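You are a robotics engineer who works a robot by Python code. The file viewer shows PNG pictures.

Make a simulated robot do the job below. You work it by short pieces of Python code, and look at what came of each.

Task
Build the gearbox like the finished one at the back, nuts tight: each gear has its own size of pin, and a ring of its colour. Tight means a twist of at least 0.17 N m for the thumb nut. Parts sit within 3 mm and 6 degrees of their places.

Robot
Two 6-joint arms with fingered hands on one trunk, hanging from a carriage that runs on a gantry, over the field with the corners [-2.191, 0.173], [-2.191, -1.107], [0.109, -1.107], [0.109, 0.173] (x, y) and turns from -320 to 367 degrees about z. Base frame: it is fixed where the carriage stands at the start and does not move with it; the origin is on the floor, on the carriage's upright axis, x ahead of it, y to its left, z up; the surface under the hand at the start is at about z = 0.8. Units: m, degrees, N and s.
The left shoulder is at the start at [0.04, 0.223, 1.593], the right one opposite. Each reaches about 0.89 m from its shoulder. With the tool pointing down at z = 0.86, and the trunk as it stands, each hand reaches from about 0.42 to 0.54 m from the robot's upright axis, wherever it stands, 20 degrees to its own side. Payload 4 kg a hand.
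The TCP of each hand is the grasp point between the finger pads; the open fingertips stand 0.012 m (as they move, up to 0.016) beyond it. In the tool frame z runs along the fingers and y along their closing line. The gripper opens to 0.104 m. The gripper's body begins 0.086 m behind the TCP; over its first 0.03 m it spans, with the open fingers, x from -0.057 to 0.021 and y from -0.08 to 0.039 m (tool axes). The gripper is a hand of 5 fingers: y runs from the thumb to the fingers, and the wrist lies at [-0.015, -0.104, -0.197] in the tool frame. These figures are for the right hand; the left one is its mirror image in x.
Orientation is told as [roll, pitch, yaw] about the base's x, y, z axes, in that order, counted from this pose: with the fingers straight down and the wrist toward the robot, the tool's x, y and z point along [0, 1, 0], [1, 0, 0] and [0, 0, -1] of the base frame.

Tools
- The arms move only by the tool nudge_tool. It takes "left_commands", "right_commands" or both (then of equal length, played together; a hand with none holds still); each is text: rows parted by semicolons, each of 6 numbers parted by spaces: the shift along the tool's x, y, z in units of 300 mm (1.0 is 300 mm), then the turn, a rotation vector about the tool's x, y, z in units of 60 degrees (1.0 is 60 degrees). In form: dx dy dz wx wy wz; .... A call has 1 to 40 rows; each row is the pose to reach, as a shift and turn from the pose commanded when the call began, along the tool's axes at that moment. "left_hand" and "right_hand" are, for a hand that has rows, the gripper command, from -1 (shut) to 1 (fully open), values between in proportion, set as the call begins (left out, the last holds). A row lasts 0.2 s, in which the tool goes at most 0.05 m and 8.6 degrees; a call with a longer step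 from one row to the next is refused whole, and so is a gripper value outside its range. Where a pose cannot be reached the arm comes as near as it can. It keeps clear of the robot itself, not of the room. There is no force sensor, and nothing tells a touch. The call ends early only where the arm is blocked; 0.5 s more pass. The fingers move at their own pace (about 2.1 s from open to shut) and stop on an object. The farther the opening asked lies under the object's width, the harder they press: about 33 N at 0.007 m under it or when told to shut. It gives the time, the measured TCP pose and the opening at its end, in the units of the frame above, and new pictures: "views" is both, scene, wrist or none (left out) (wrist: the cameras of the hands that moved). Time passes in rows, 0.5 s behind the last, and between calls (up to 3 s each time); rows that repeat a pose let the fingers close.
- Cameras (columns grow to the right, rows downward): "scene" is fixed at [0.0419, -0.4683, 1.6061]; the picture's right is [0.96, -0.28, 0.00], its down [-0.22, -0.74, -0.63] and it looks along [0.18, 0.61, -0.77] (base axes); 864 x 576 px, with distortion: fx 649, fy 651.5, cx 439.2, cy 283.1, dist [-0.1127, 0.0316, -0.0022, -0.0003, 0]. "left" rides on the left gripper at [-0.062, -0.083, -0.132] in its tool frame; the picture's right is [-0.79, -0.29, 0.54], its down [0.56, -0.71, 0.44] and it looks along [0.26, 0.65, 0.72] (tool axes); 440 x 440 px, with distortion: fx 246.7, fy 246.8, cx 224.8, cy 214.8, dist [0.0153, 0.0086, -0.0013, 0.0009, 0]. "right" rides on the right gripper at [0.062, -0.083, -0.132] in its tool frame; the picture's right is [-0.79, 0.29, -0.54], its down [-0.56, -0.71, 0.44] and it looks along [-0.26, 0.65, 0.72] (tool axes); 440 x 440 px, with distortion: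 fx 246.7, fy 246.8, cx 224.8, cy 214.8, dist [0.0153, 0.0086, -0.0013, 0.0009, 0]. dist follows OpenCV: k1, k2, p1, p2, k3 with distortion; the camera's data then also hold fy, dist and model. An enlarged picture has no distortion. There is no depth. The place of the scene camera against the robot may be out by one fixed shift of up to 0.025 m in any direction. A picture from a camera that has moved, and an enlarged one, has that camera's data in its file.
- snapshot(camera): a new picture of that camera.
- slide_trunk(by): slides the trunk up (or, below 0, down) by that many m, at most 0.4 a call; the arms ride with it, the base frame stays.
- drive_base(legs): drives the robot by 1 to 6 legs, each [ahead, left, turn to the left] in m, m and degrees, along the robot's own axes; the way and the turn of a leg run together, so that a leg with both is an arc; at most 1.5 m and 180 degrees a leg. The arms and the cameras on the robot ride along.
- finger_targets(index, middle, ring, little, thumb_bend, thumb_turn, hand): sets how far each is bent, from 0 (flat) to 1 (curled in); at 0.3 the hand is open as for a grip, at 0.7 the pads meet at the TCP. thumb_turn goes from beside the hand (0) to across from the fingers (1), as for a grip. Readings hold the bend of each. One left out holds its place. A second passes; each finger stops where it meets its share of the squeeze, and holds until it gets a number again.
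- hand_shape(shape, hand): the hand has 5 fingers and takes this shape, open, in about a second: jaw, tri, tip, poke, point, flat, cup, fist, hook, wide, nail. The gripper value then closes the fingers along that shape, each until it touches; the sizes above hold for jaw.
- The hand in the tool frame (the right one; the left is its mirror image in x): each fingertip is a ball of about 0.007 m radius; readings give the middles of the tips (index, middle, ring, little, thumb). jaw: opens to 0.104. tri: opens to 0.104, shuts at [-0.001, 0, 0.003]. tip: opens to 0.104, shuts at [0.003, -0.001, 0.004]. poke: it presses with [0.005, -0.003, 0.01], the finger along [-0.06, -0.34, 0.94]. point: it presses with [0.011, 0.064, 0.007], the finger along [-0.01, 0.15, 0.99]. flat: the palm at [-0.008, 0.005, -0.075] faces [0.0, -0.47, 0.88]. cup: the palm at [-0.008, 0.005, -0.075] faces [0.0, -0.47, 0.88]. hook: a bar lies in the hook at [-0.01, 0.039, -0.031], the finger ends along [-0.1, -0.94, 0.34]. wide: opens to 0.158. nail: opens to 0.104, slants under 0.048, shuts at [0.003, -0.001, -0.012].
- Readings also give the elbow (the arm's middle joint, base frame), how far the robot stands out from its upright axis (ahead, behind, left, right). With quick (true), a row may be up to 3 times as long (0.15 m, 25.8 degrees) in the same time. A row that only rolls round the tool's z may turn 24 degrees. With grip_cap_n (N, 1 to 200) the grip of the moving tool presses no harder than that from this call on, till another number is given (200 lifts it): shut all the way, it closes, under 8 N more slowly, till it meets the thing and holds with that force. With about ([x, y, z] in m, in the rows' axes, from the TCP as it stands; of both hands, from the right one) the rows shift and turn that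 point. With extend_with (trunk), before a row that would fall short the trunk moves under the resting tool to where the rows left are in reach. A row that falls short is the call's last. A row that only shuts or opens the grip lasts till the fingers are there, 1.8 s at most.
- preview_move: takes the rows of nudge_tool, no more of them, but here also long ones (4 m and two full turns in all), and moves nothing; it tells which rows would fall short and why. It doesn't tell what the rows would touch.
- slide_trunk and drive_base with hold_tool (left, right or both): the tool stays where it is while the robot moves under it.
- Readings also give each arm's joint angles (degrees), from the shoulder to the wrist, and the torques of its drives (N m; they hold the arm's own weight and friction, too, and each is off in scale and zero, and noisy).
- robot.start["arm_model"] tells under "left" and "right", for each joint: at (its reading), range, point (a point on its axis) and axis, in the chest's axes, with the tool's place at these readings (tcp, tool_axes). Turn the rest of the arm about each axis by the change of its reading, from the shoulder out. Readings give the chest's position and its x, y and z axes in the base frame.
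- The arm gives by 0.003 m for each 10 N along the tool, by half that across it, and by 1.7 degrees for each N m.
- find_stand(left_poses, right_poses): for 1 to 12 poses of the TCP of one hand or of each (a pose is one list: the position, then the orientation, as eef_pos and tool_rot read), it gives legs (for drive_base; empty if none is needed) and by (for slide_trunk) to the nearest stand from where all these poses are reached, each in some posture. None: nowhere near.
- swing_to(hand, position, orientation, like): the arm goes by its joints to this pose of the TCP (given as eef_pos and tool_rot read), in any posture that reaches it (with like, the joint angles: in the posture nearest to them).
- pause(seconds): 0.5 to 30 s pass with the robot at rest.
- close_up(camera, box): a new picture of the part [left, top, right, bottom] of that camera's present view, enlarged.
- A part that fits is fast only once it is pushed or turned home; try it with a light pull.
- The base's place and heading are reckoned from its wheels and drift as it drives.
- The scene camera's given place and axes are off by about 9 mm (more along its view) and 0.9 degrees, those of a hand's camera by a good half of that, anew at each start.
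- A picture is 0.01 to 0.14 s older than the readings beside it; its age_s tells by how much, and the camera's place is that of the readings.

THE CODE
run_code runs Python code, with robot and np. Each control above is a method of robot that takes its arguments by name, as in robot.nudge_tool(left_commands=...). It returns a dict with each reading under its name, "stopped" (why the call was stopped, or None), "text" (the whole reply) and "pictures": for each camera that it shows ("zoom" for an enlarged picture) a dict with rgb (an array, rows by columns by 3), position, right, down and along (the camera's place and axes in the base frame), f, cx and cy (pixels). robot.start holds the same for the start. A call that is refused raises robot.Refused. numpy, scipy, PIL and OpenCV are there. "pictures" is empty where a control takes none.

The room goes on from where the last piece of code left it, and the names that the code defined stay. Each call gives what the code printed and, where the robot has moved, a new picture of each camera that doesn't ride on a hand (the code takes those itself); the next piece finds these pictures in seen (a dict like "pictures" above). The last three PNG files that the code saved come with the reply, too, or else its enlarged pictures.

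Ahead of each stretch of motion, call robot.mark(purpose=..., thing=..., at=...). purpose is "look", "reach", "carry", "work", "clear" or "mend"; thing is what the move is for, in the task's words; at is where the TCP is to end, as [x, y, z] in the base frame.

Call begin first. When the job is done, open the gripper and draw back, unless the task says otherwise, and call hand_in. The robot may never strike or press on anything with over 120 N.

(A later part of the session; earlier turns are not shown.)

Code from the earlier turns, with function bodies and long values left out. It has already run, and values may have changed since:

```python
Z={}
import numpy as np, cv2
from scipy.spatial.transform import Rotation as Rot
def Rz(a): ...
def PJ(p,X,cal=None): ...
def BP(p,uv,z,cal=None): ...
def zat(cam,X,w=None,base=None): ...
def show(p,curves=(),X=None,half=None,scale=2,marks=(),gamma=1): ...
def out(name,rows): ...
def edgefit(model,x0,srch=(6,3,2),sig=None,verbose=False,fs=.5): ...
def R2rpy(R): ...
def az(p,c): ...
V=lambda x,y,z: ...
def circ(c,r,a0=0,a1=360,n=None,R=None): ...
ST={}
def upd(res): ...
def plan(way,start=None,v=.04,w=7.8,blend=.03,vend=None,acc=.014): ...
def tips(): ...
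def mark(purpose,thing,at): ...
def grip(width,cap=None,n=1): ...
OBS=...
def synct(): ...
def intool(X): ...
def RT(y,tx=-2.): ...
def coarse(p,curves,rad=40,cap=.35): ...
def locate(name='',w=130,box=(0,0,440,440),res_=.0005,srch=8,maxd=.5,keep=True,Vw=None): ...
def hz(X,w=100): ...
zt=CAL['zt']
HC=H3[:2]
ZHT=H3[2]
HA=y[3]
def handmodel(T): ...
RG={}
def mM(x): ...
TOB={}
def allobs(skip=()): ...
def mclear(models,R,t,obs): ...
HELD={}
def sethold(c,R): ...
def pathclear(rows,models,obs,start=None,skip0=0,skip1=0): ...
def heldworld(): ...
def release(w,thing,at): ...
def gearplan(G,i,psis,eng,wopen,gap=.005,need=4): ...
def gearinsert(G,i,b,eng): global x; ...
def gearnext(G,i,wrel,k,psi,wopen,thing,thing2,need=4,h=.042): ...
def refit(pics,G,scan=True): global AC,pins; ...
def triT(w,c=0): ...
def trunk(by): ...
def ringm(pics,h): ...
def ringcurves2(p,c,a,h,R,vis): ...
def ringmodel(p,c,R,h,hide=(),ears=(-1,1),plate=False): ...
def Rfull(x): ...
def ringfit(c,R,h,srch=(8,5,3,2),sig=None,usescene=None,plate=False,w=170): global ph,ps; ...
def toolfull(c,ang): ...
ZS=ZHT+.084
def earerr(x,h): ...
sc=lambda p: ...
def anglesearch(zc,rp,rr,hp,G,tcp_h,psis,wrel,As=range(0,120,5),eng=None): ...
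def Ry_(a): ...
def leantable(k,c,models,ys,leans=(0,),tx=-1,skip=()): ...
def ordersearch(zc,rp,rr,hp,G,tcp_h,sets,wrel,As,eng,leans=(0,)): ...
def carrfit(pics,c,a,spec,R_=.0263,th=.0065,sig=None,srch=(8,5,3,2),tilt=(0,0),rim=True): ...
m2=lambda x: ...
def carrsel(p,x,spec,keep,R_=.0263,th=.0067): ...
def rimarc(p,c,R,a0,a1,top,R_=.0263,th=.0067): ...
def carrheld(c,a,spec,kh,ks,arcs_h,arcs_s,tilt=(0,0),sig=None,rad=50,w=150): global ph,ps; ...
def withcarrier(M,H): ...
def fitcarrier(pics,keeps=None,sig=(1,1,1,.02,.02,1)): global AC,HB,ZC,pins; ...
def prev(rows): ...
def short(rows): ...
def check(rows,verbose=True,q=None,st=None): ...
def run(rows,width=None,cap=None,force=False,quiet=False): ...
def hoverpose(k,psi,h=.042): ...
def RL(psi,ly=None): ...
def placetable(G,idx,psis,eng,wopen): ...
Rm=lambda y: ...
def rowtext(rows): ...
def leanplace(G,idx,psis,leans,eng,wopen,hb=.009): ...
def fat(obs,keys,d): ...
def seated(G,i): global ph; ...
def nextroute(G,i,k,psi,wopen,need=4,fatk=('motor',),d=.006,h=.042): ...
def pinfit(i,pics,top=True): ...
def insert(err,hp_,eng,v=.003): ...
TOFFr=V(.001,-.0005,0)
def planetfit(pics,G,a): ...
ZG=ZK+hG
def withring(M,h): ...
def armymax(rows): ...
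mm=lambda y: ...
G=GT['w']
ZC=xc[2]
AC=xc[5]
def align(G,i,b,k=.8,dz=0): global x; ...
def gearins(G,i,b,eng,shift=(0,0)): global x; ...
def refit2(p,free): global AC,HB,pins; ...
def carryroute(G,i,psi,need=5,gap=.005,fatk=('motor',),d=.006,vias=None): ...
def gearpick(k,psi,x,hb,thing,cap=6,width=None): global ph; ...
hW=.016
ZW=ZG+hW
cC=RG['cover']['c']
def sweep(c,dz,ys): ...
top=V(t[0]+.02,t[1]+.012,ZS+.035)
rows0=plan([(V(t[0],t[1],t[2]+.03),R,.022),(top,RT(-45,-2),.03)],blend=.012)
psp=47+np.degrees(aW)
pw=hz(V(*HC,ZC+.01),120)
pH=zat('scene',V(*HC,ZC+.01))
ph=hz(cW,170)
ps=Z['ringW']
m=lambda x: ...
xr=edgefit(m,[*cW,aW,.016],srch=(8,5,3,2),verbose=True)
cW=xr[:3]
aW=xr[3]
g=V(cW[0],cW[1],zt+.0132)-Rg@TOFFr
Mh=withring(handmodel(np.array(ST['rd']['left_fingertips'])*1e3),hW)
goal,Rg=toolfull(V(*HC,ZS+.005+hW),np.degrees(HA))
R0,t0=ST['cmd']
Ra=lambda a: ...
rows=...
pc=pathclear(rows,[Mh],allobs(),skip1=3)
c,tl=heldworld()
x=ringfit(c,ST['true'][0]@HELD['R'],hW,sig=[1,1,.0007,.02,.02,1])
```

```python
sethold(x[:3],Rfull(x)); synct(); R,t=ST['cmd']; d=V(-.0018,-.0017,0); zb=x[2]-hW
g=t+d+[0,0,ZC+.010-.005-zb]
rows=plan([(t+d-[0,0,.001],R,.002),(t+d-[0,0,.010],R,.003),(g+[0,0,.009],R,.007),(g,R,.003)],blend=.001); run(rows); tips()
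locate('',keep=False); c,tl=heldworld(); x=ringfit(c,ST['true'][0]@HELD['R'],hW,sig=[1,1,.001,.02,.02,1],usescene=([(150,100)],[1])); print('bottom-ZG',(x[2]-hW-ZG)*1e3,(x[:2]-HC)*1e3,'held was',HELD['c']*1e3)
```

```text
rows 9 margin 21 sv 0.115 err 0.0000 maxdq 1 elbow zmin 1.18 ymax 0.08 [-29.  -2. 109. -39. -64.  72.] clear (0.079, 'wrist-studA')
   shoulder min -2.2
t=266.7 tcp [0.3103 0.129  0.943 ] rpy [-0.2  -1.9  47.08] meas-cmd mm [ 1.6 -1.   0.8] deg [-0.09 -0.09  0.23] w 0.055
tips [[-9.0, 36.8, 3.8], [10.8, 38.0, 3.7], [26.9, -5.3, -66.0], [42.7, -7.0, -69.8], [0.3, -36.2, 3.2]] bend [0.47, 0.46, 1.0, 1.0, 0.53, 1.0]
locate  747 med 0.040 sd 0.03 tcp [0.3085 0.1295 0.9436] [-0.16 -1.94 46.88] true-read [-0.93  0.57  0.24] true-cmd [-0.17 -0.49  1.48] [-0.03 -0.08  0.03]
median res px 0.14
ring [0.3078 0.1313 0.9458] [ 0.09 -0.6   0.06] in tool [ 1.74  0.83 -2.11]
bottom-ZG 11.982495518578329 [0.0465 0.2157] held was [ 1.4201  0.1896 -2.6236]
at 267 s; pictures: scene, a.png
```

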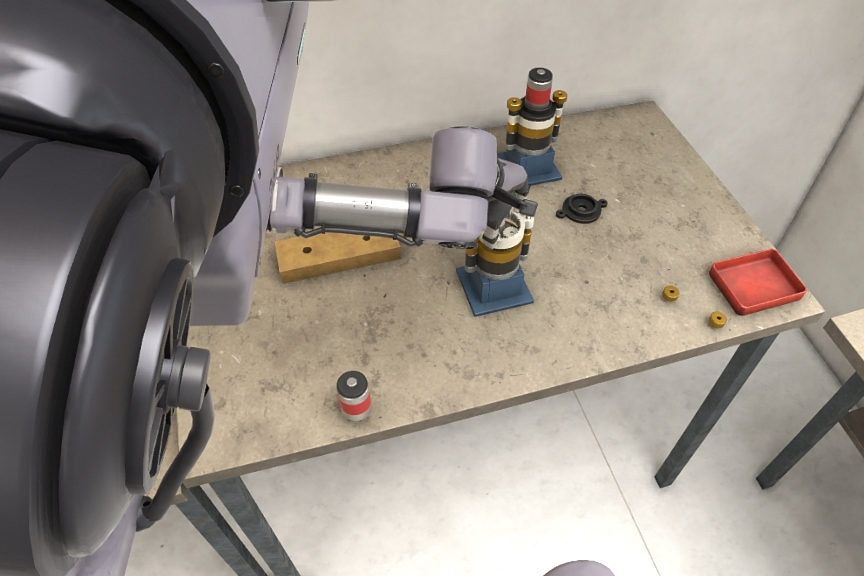

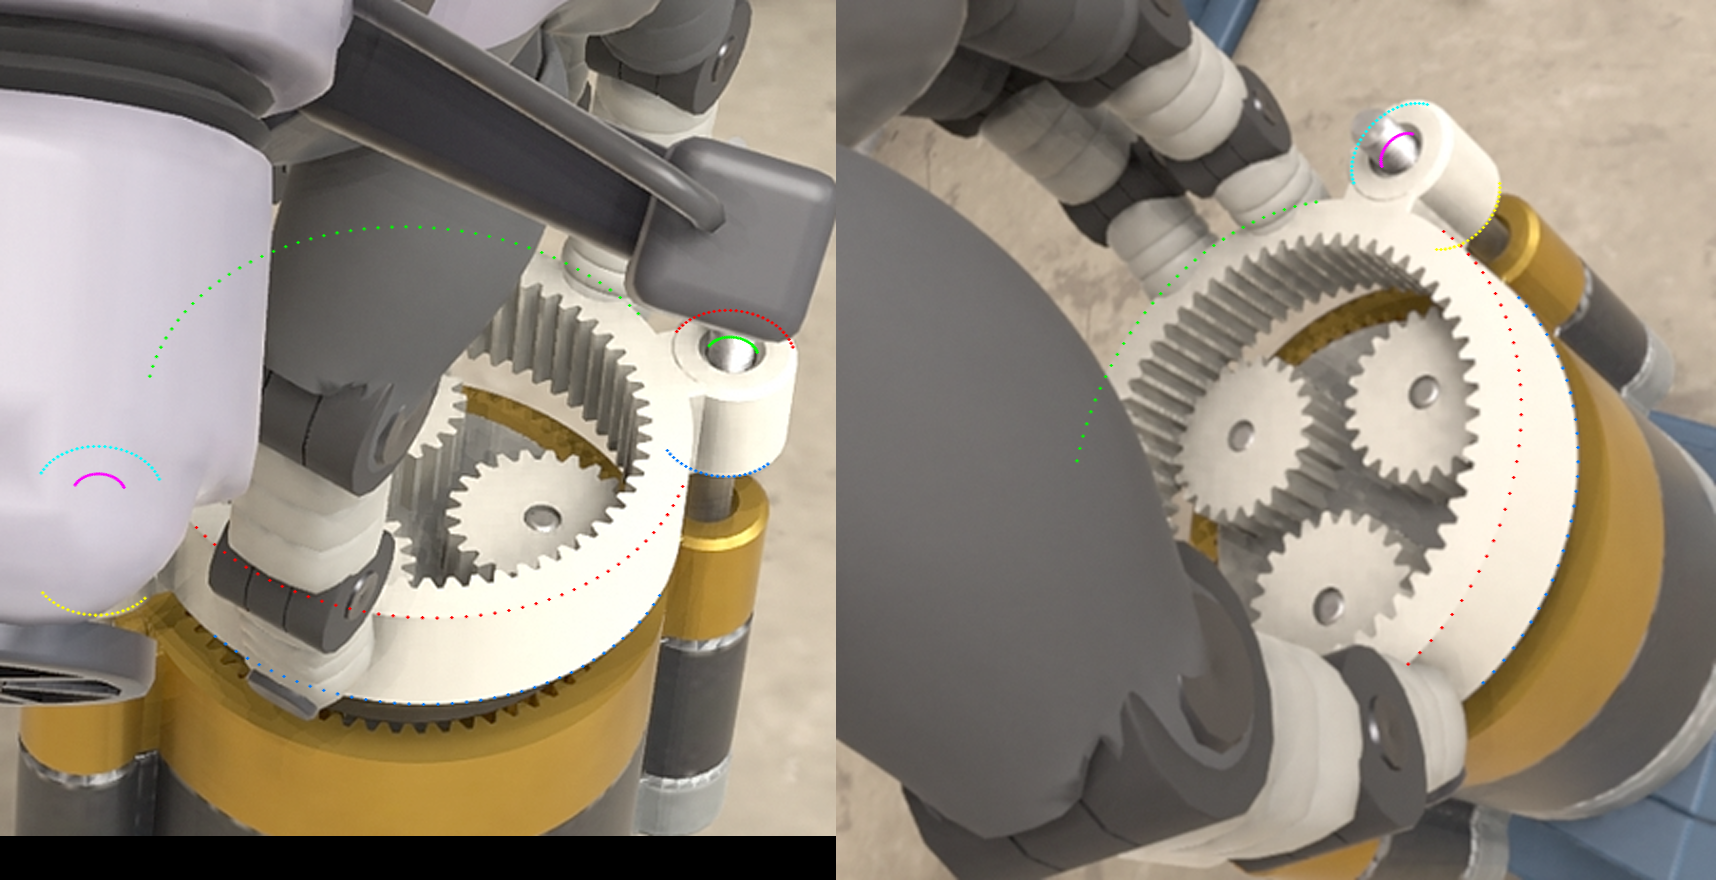

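```python
synct(); R,t=ST['cmd']; g=t+[0,0,ZW-x[2]-.0005]
rows=plan([(g+[0,0,.004],R,.005),(g,R,.003)],blend=.002); run(rows); tips()
locate('',keep=False); c,tl=heldworld(); x=ringfit(c,ST['true'][0]@HELD['R'],hW,sig=[1,1,.001,.02,.02,1],usescene=([(150,100)],[1])); print('top-ZHT',(x[2]-ZHT)*1e3,(x[:2]-HC)*1e3)
```

```text
rows 3 margin 21 sv 0.114 err 0.0000 maxdq 1 elbow zmin 1.18 ymax 0.08 [-29.  -2. 107. -40. -62.  74.] clear (0.069, 'wrist-studA')
   shoulder min -1.8
t=267.5 tcp [0.3093 0.1292 0.9308] rpy [-0.1  -1.9  46.88] meas-cmd mm [ 0.7 -0.4 -0.4] deg [0.01 0.07 0.  ] w 0.0549
tips [[-9.1, 35.8, 3.8], [10.8, 38.0, 3.7], [26.9, -5.3, -66.0], [42.7, -7.0, -69.8], [0.0, -35.3, 3.0]] bend [0.47, 0.47, 1.0, 1.0, 0.53, 1.0]
locate  737 med 0.039 sd 0.03 tcp [0.3086 0.1297 0.9326] [-0.13 -1.93 46.84] true-read [-2.1  -0.31  2.22] true-cmd [0.02 0.21 1.42] [ 0.02  0.03 -0.04]
median res px 0.17
ring [0.3079 0.1315 0.9347] [ 0.26 -0.47  0.01] in tool [ 1.73  0.9  -2.12]
top-ZHT 63.128306042507745 [0.1264 0.4659]
at 268 s; pictures: scene, a.png
```

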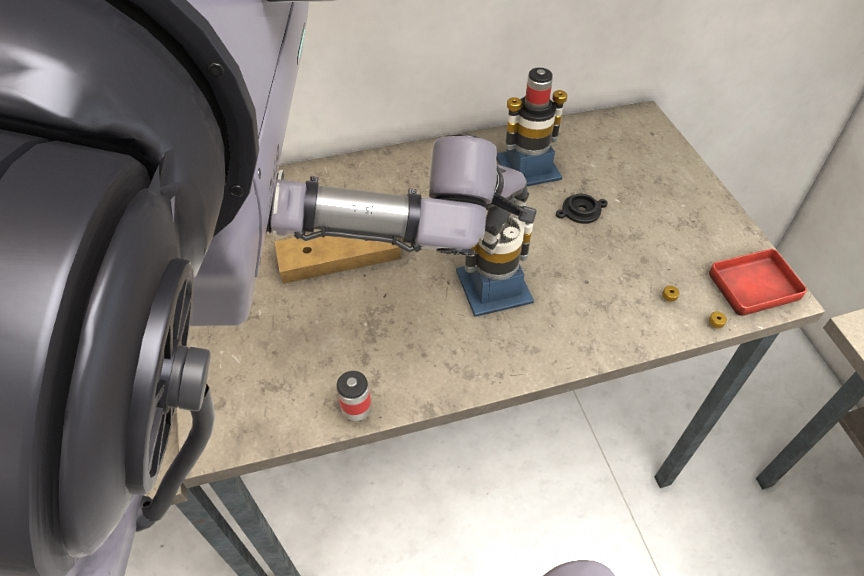

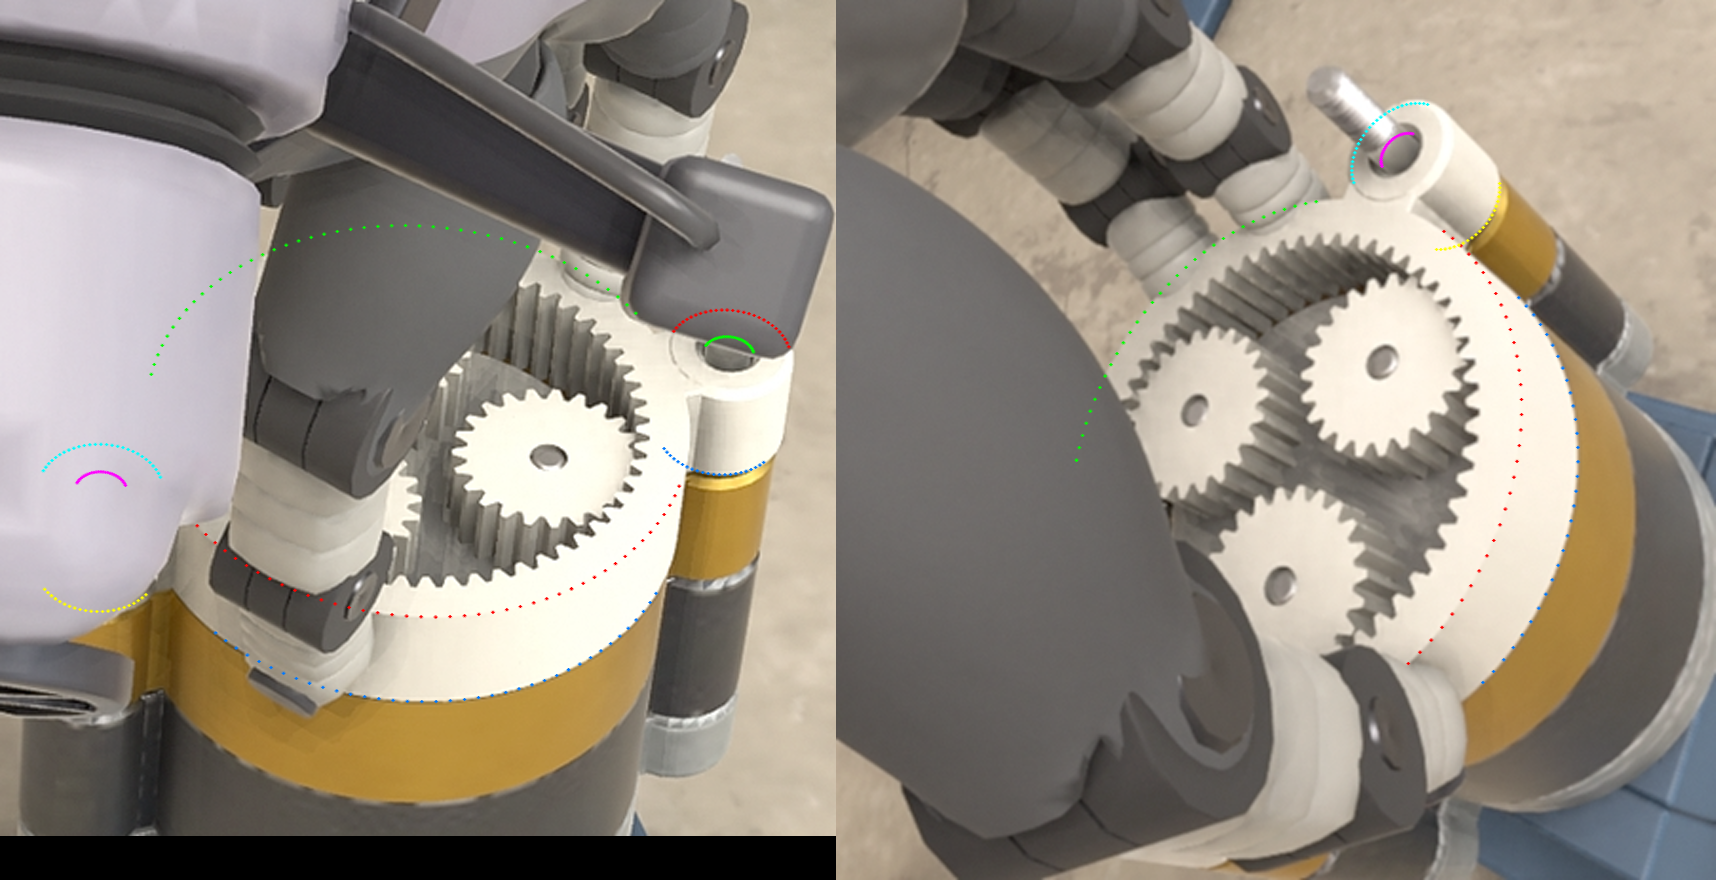

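```python
synct(); R0,t0=ST['cmd']
for k in ('pin0','pin1','pin2','disc'): OBS.pop(k,None)
OBS['housing']=(HC,.035,ZW+.0004); OBS['earA']=(OBS['studA'][0],.008,ZW); OBS['earB']=(OBS['studB'][0],.008,ZW)
aC=RG['cover']['a']; psp=47+np.degrees(aC); Rg=RT(psp,-1.3); TOFFv=V(.0013,-.001,0); goal=V(cC[0],cC[1],zt+.046)-Rg@TOFFv
rows=plan([(t0+[0,0,.052],R0,.025),(V(.43,.19,.975),RT(48,-2),.04),(goal+[0,0,.03],Rg,.035),(goal,Rg,.012)],blend=[.02,.05,.025])
Mo=handmodel(triT(76)); obx={k:o for k,o in allobs().items() if k not in ('housing','earA','earB')}
check(rows+[(Rg,goal-[0,0,.028])]); pc=pathclear(rows,[Mo],obx); print(pc,[mclear([Mo],*r,obx) for r in rows]); assert pc[0]>=8
release(.075,'white ring',t0+[0,0,.05]); mark('reach','cover',goal-[0,0,.028]); run(rows); tips(); locate('overC',keep=True)
ph=hz(cC+[0,0,.005],170); ps=Z['cover']; pW=zat('scene',V(*HC,ZW))
def covmodel(p,c,R,hs,Rs,Ri,ears=(-1,1),arcs=((-50,50),),th=.0064,back=(130,230),inner=True):
    A=az(p,c)-np.degrees(np.arctan2(R[1,0],R[0,0])); A=p.setdefault('Afix',round(A/4)*4); zc=R[:,2]; L=[]
    for a0,a1 in arcs: L+=[circ(c-zc*(th-.0006),.035,A+a0,A+a1,R=R),circ(c,Rs,A+a0,A+a1,R=R)]
    if back: L+=[circ(c+zc*(hs-.0008),Rs,A+back[0],A+back[1],R=R)]
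    if inner: L+=[circ(c+zc*(hs-.0008),Ri,A+inner[0],A+inner[1],R=R)] if inner is not True else [circ(c+zc*(hs-.0008),Ri,A+130,A+230,R=R)]
    for s in ears:
        e=c+s*.043*R[:,0]; L+=[circ(e-zc*.001,.0033,A+110,A+250,R=R),circ(e-zc*.0008,.008,A+120,A+240,R=R),circ(e-zc*(th-.0006),.008,A-55,A+55,R=R)]
    return L
out('a.png',[[show(pW,[circ(V(*HC,ZW),.035)],V(*HC,ZW-.01),220,1.9,gamma=.8),show(ph,covmodel(ph,cC,Rz(aC),.01,.026,.0215),scale=2,gamma=.6)]])
```

```text
rows 14 margin 21 sv 0.058 err 0.0000 maxdq 13 elbow zmin 1.16 ymax 0.16 [ 14.  16.  37. -31. -37.  85.] clear (0.041, 'arm-studB')
   shoulder min -2.1
(11, 'studB', 4) [(15, 'studB'), (16, 'studB'), (33, 'studB'), (23, 'studB'), (13, 'studB'), (38, 'studB'), (64, 'studB'), (54, 'ref'), (38, 'ref'), (27, 'ref'), (23, 'ref'), (23, 'ref'), (20, 'cover')]
rows 1 margin 21 sv 0.114 err 0.0000 maxdq 0 elbow zmin 1.18 ymax 0.08 [-29.  -2. 107. -39. -63.  74.] clear (0.07, 'wrist-studA')
   shoulder min -1.6
t=269.0 tcp [0.3106 0.1299 0.9301] rpy [-0.1  -1.9  46.88] meas-cmd mm [ 2.   0.1 -2.5] deg [-0.    0.04  0.04] w 0.0744
tips [[-10.3, 44.1, 4.0], [9.3, 45.2, 4.6], [25.9, -6.9, -55.7], [42.1, -9.4, -63.4], [-0.1, -46.0, 3.3]] bend [0.41, 0.41, 0.95, 0.97, 0.42, 0.99]
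rows 13 margin 21 sv 0.082 err 0.0000 maxdq 11 elbow zmin 1.16 ymax 0.16 [ 10.  17.  50. -25. -45.  79.] clear (0.059, 'arm-studB')
   shoulder min -2.1
t=272.1 tcp [0.5239 0.2568 0.8457] rpy [-0.4  -1.3  50.38] meas-cmd mm [ 2.   0.1 -1.9] deg [-0.26 -0.31  0.12] w 0.0743
tips [[-10.3, 44.1, 4.0], [9.3, 45.2, 4.6], [25.9, -6.9, -55.7], [42.7, -10.2, -62.3], [-0.1, -46.0, 3.3]] bend [0.41, 0.41, 0.95, 0.96, 0.42, 0.99]
locate overC 1014 med 0.025 sd 0.02 tcp [0.5231 0.2554 0.8452] [-0.25 -1.28 50.32] true-read [ 0.28 -0.15 -0.36] true-cmd [ 1.17 -1.32 -2.45] [-0.18 -0.18  0.07]
at 272 s; pictures: scene, a.png
```

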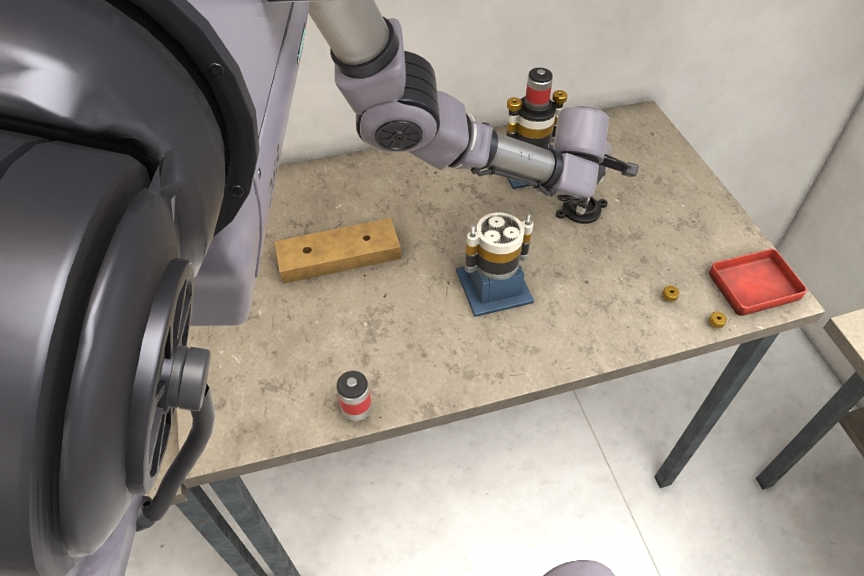

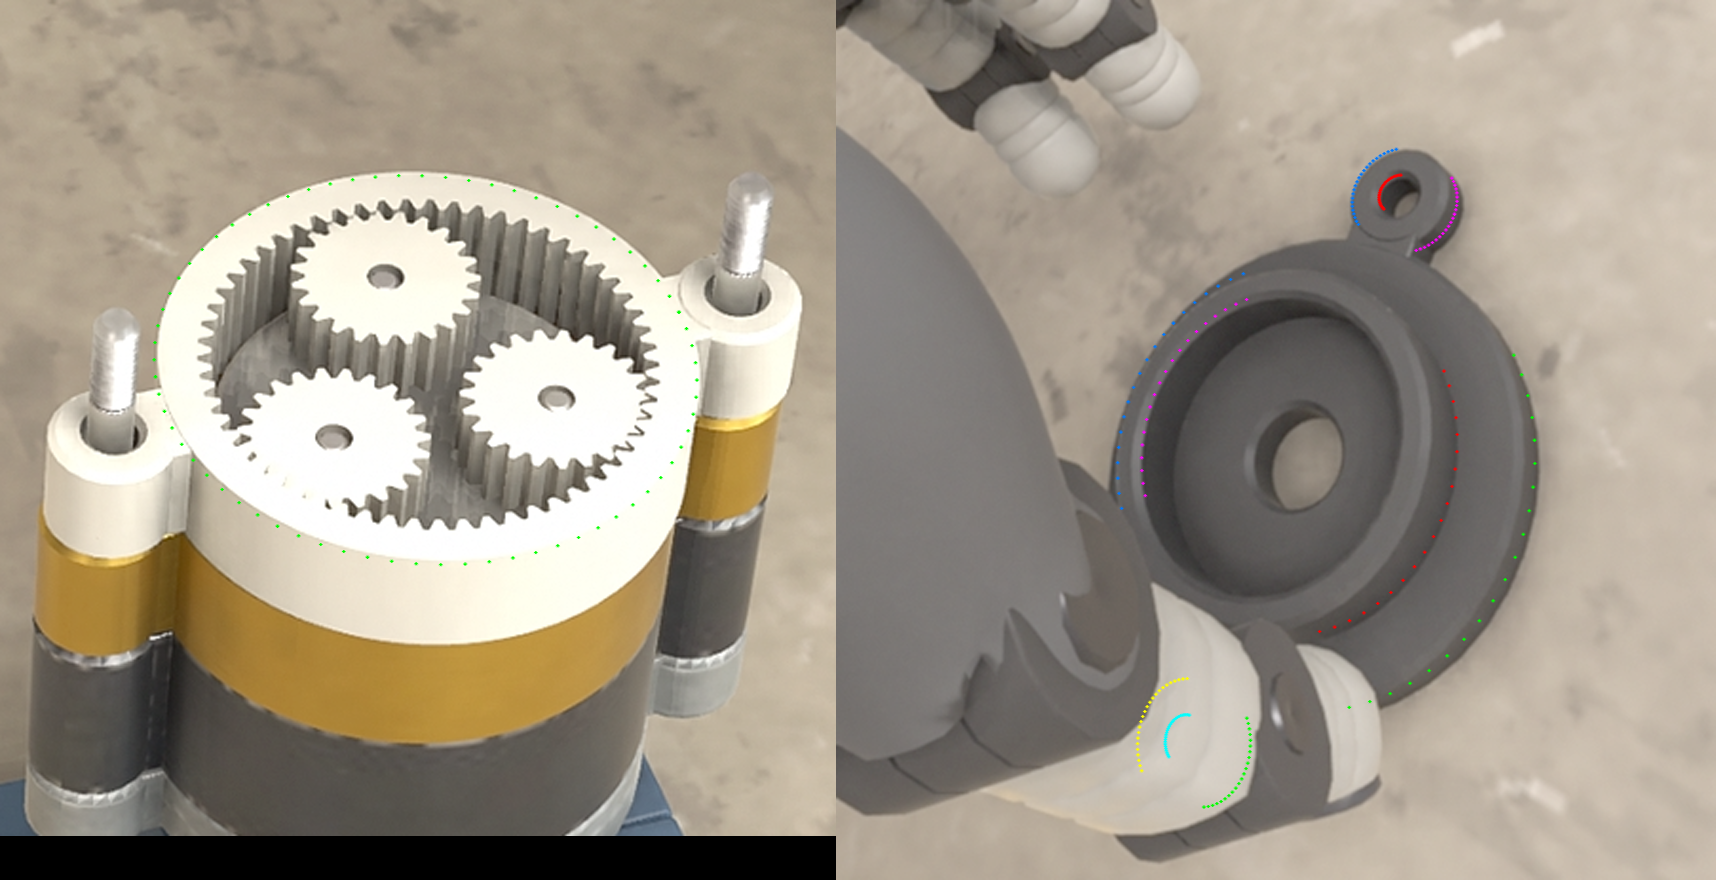

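```python
m=lambda y:[(p,q) for p in (ph,ps) for q in covmodel(p,V(y[0],y[1],zt+y[2]),Rz(y[3]),y[4],y[5],y[6],ears=((1,) if p is ph else (-1,1)),th=y[2],arcs=((-45,45),))]
y=edgefit(m,[*cC[:2],.0066,aC,.010,.026,.0215],srch=(6,4,3,2),verbose=True); print(y[:2],y[2]*1e3,np.degrees(y[3]),y[4:]*1e3); yC=y.copy()
out('a.png',[[show(ps,[q for p,q in m(y) if p is ps],cC,170,2.5,gamma=.5),show(ph,[q for p,q in m(y) if p is ph],cC+[0,0,.005],170,2.5,gamma=.6)]])
```

```text
median res px 0.25
[0.5193 0.2554] 7.919905245243298 3.2164193780568104 [ 9.713  25.9349 21.2811]
at 272 s; pictures: a.png
```

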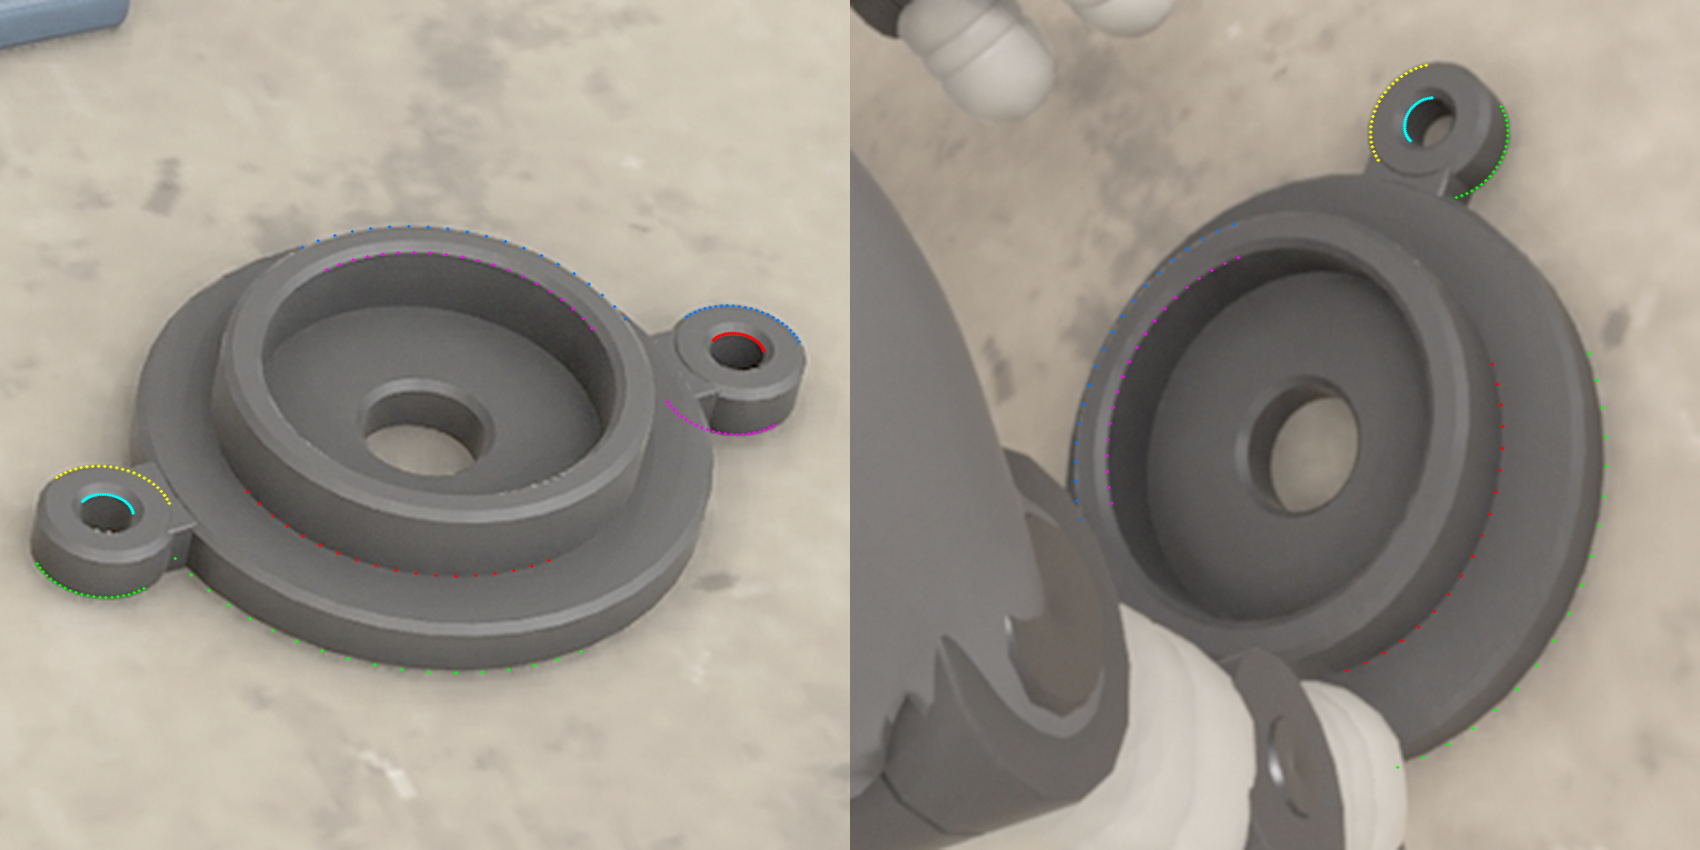

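```python
hC=.008; hs_=.0098; cC=V(yC[0],yC[1],zt+hC); aC=yC[3]; synct(); g=cC+[0,0,.0110]-Rg@TOFFv
run(plan([(g+[0,0,.017],Rg,.007),(g,Rg,.007)],blend=.004),width=.061); tips(); locate('',keep=False); print('plate top in tool',intool(cC)*1e3)
def covfit(c,R,sig=None,scene=None,srch=(6,4,3,2),rad=24):
    global ph,ps
    ph=hz(c+[0,0,.003],170); ps=zat('scene',c); a=np.arctan2(R[1,0],R[0,0]); rv=Rot.from_matrix(R@Rz(-a)).as_rotvec()
    def m(x):
        L=[(ph,q) for q in covmodel(ph,x[:3],Rfull(x),hs_,.026,.0213,ears=(1,),arcs=((-35,45),),th=hC,back=(100,125),inner=(100,180))]
        if scene: L+=[(ps,q) for q in covmodel(ps,x[:3],Rfull(x),hs_,.026,.0213,th=hC,**scene)]
        return L
    x=np.r_[c,rv[:2],a]; x[:3]=BP(ph,PJ(ph,c)+coarse(ph,[q for p,q in m(x) if p is ph],rad),c[2])
    x=edgefit(m,x,srch=srch,sig=sig,verbose=True); print('cover',x[:3],np.round(np.degrees(x[3:]),2),'in tool',np.round(intool(x[:3])*1e3,2))
    out('a.png',[[show(ps,covmodel(ps,x[:3],Rfull(x),hs_,.026,.0213,th=hC),c,220,1.9,gamma=.6),show(ph,[q for p,q in m(x) if p is ph],scale=2,gamma=.6)]]); return x
grip(0,cap=10); tips(); locate('',keep=False)
x=covfit(cC,Rz(aC),sig=[1,1,.0005,.02,.02,1],scene=dict(ears=(-1,1),arcs=((5,50),),back=None,inner=None)); print((x[:3]-cC)*1e3)
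```

```text
rows 4 margin 36 sv 0.060 err 0.0000 maxdq 3 elbow zmin 1.18 ymax 0.13 [ 14.  16.  38. -30. -38.  85.] clear (0.04, 'arm-studB')
   shoulder min 16.0
t=273.2 tcp [0.5198 0.2565 0.82  ] rpy [ 0.1  -1.1  50.38] meas-cmd mm [-1.1  1.2 -0.6] deg [-0.09  0.2   0.13] w 0.0603
tips [[-8.7, 38.3, 3.5], [10.6, 36.7, 4.3], [25.9, -6.4, -54.7], [42.1, -10.2, -60.8], [0.4, -39.5, 3.4]] bend [0.47, 0.47, 0.95, 0.96, 0.47, 0.99]
locate  914 med 0.025 sd 0.02 tcp [0.5201 0.2556 0.8206] [ 0.25 -1.08 50.32] true-read [-1.72 -0.62  0.24] true-cmd [-0.84  0.25  0.01] [-0.01  0.33  0.08]
plate top in tool [ 0.4426 -0.8614 11.016 ]
rows 1 margin 36 sv 0.060 err 0.0000 maxdq 1 elbow zmin 1.18 ymax 0.12 [ 14.  16.  38. -30. -38.  85.] clear (0.04, 'arm-studB')
   shoulder min 16.0
t=274.7 tcp [0.5198 0.2565 0.82  ] rpy [ 0.1  -1.1  50.38] meas-cmd mm [-1.1  1.2 -0.6] deg [-0.09  0.2   0.13] w 0.0436
tips [[-9.0, 29.0, 4.3], [10.3, 28.3, 3.9], [25.4, -7.4, -59.9], [41.8, -9.3, -66.1], [-0.4, -30.5, 2.4]] bend [0.53, 0.53, 0.98, 0.99, 0.54, 1.0]
locate  941 med 0.027 sd 0.02 tcp [0.5201 0.2554 0.8207] [ 0.2  -1.11 50.32] true-read [-1.7  -0.77  0.27] true-cmd [-0.85  0.1   0.05] [-0.02  0.27  0.07]
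median res px 0.28
cover [0.5194 0.2565 0.809 ] [ 0.16 -0.34  2.97] in tool [ 1.2   0.16 11.67]
[ 0.0789  1.1321 -0.5849]
at 275 s; pictures: scene, a.png
```

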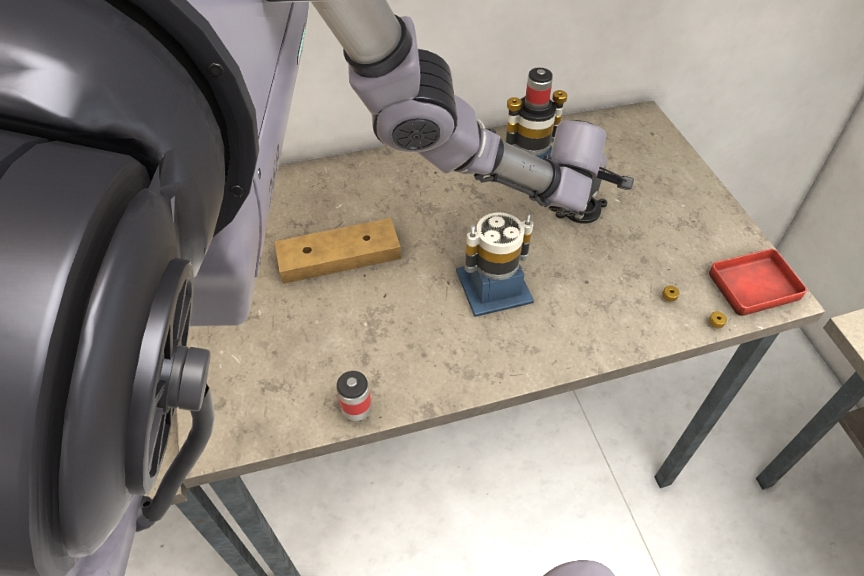

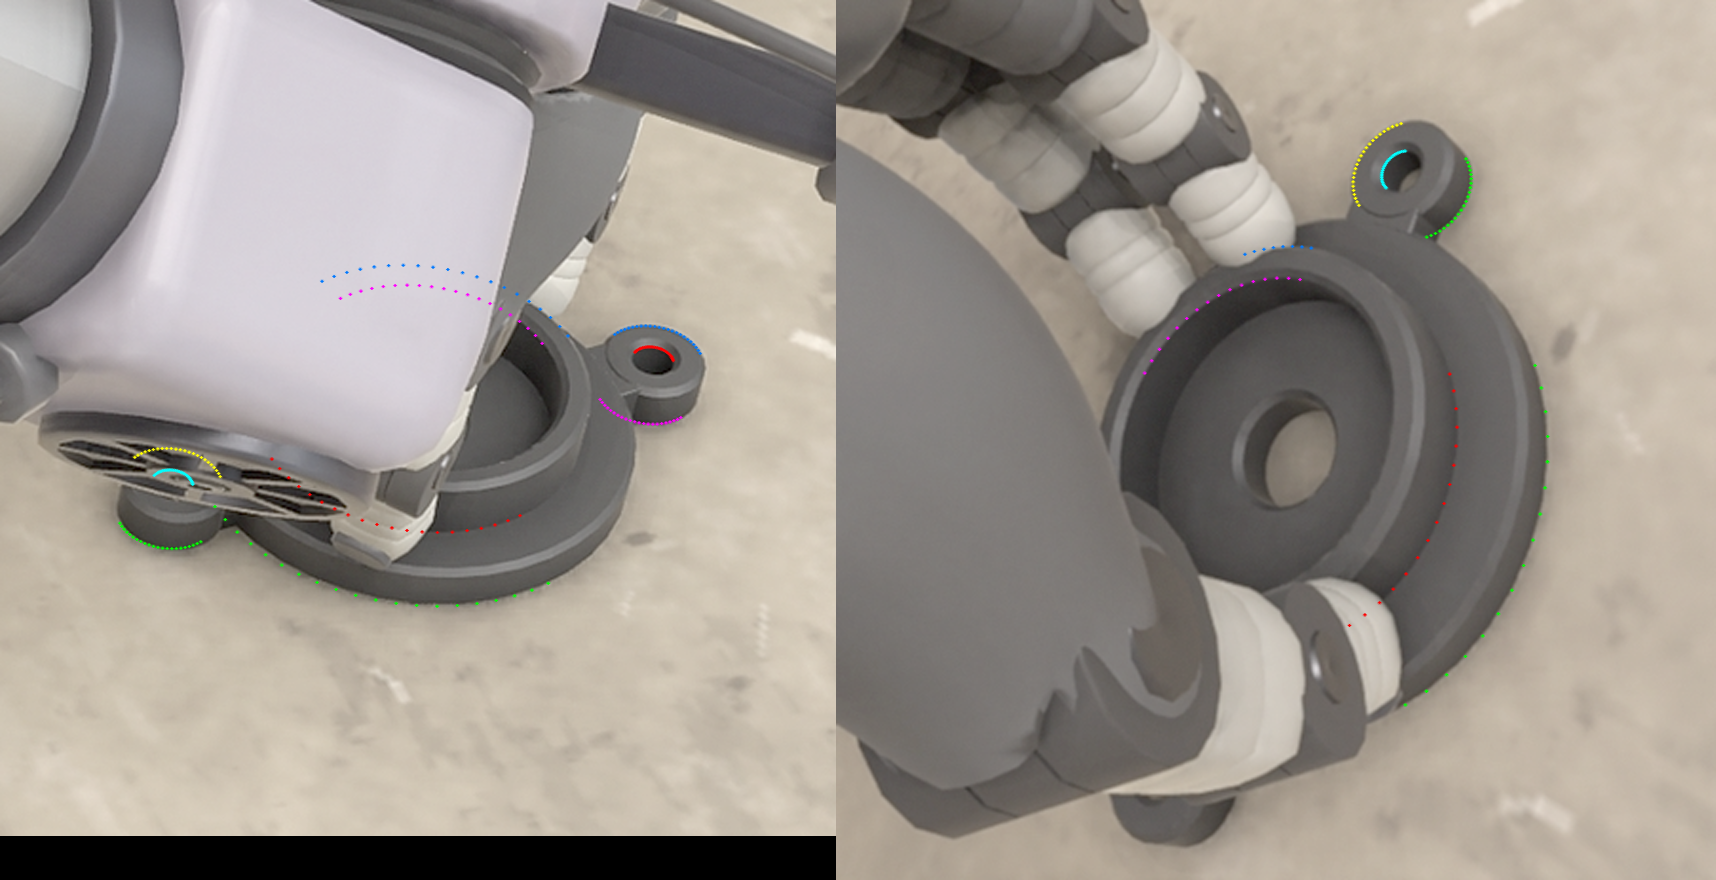

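```python
sethold(x[:3],Rfull(x)); synct(); R,t=ST['cmd']; mark('carry','cover',V(*HC,ZW+hC+.0117))
run(plan([(t+[0,0,.012],R,.005)])); tips(); locate('',keep=False); c,tl=heldworld()
x=covfit(c,ST['true'][0]@HELD['R'],sig=[1,1,.003,.05,.05,1],scene=dict(ears=(1,),arcs=((5,50),),back=None,inner=None)); print('height',(x[2]-zt-hC)*1e3)
```

```text
rows 3 margin 39 sv 0.064 err 0.0000 maxdq 3 elbow zmin 1.18 ymax 0.13 [ 11.  16.  44. -27. -42.  82.] clear (0.043, 'arm-studB')
   shoulder min 16.1
t=275.7 tcp [0.5204 0.256  0.8321] rpy [ 0.1  -1.1  50.38] meas-cmd mm [ 0.3  0.5 -0.6] deg [-0.07 -0.07  0.06] w 0.043
tips [[-7.8, 28.1, 3.9], [10.3, 28.3, 3.9], [26.9, -4.3, -64.3], [42.9, -7.8, -69.9], [-0.4, -30.5, 2.4]] bend [0.53, 0.53, 1.0, 1.0, 0.53, 1.0]
locate  991 med 0.027 sd 0.02 tcp [0.5204 0.2552 0.832 ] [ 0.17 -1.12 50.31] true-read [ 0.21 -1.37  0.68] true-cmd [ 0.29 -0.25 -0.67] [-0.01 -0.02 -0.  ]
median res px 0.21
cover [0.519  0.2555 0.8202] [-0.43 -0.55  2.87] in tool [ 1.23 -0.9  11.79]
height 10.596760393144063
at 276 s; pictures: scene, a.png
```

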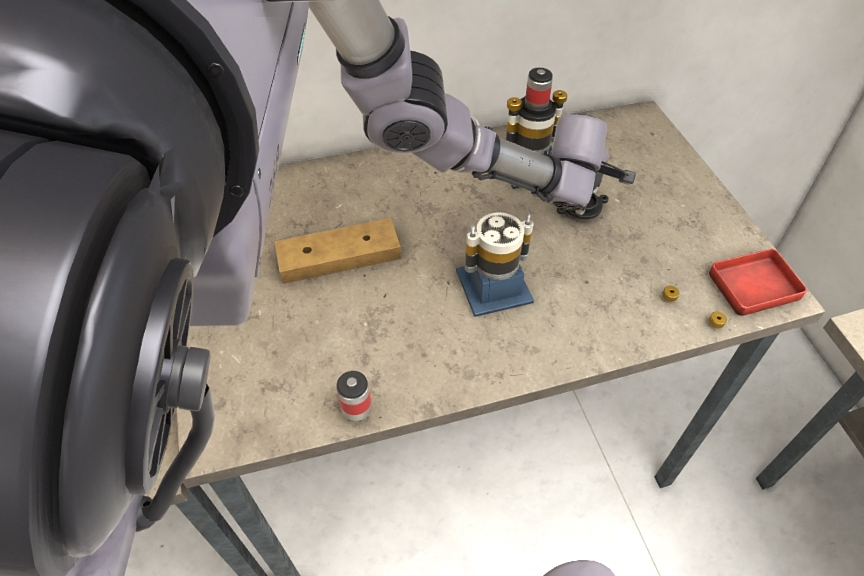

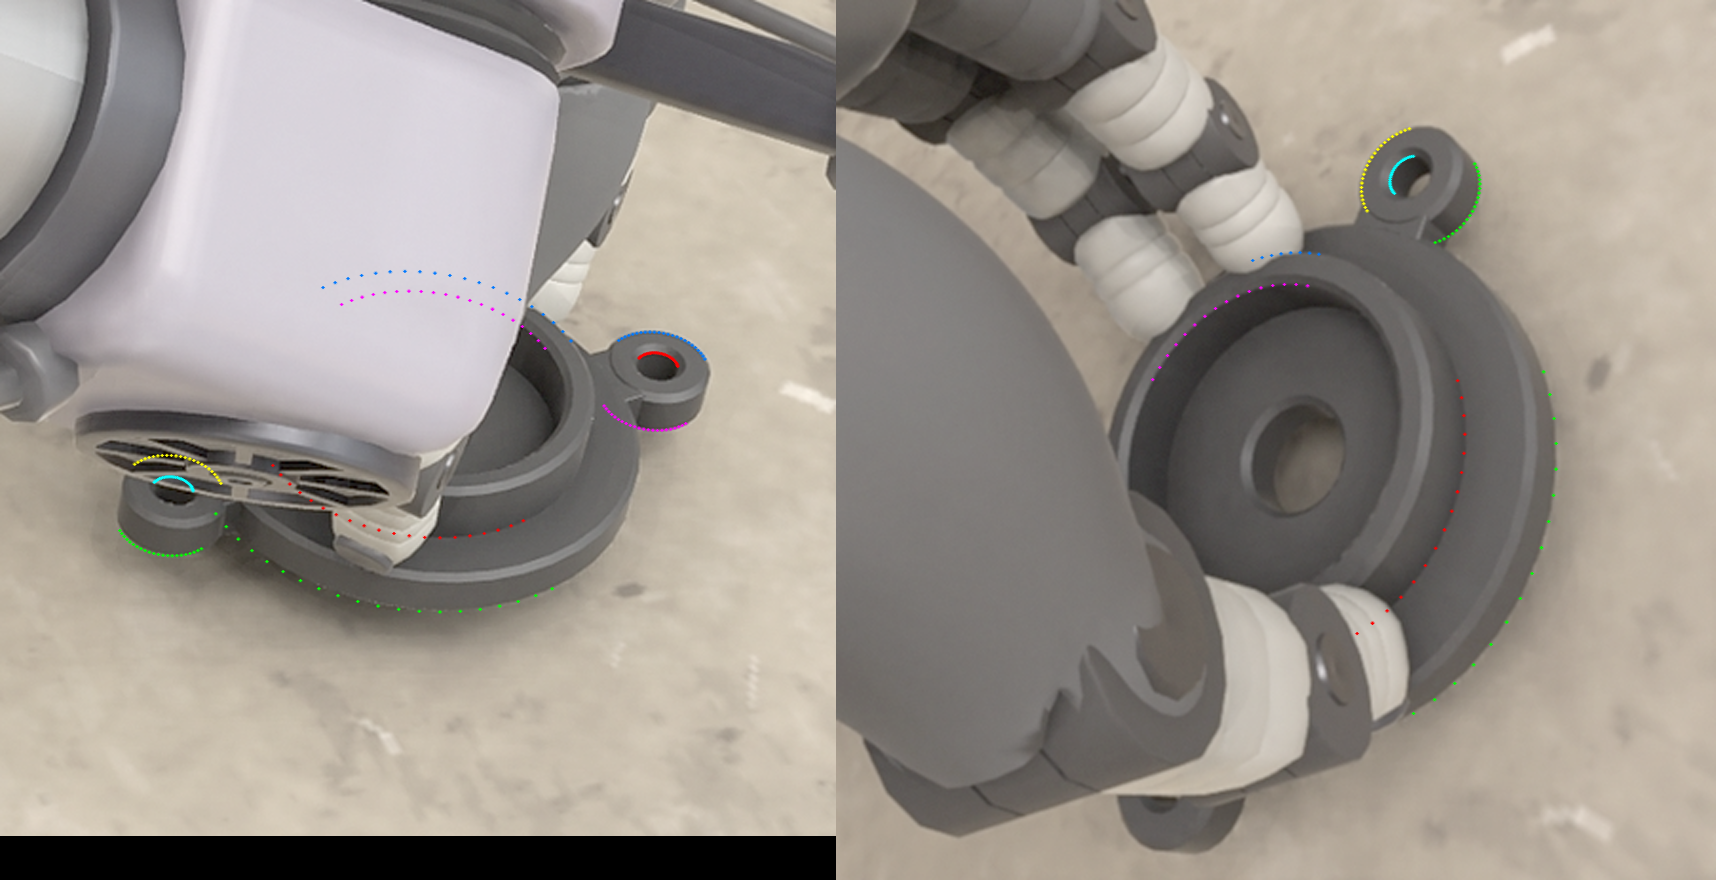

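```python
sethold(x[:3],Rfull(x)); synct()
for k in ('cover','cover1','cover-1'): TOB.pop(k)
Mh=withring(handmodel(np.array(ST['rd']['left_fingertips'])*1e3),hC)
goal,Rg=toolfull(V(*HC,ZS+.005+hC),np.degrees(HA)); print(goal,R2rpy(Rg)); R0,t0=ST['cmd']
rows=plan([(t0+[-.004,-.006,.03],R0,.018),(V(.46,.205,.965),Rg,.035),(V(.36,.15,goal[2]+.02),Rg,.035),(goal+[0,0,.015],Rg,.022),(goal,Rg,.006)],blend=[.02,.05,.03,.008])
check(rows); pc=pathclear(rows,[Mh],allobs(),skip1=3); print(pc); assert pc[0]>=12
run(rows); tips(); locate('',keep=False); c,tl=heldworld()
x=covfit(c,ST['true'][0]@HELD['R'],sig=[1,1,.002,.05,.05,1],scene=dict(ears=(1,),arcs=((5,50),),back=None,inner=None)); earerr(x,hC); print('held was',HELD['c']*1e3)
```

```text
[0.3092 0.1306 0.9804] [ 0.8753 -1.1017 47.3441]
rows 14 margin 21 sv 0.079 err 0.0000 maxdq 11 elbow zmin 1.16 ymax 0.16 [-29.  -2. 117. -37. -71.  67.] clear (0.053, 'arm-studB')
   shoulder min -2.2
(18, 'studB', 8)
rows 14 margin 21 sv 0.079 err 0.0000 maxdq 11 elbow zmin 1.16 ymax 0.16 [-29.  -2. 117. -37. -71.  67.] clear (0.053, 'arm-studB')
   shoulder min -2.2
t=279.0 tcp [0.3087 0.1325 0.9809] rpy [ 0.8  -1.4  47.28] meas-cmd mm [-0.6  1.9  0.5] deg [ 0.17 -0.26 -0.07] w 0.0426
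tips [[-7.3, 29.5, 4.2], [10.3, 28.3, 3.9], [26.9, -3.5, -66.0], [43.0, -7.2, -69.8], [-0.4, -30.5, 2.4]] bend [0.53, 0.53, 1.0, 1.0, 0.53, 1.0]
locate  646 med 0.035 sd 0.04 tcp [0.3083 0.1314 0.9804] [ 0.89 -1.33 47.22] true-read [ 0.01 -0.67 -0.09] true-cmd [-0.92  0.81 -0.01] [ 0.18 -0.14 -0.12]
median res px 0.24
cover [0.3074 0.1322 0.9677] [ 0.93 -0.39  0.44] in tool [ 0.98 -0.32 12.71]
ear -1 [-0.26  0.88  3.78]
ear 1 [-0.26  1.66  4.38]
held was [ 1.2251 -0.8986 11.7894]
at 279 s; pictures: scene, a.png
```

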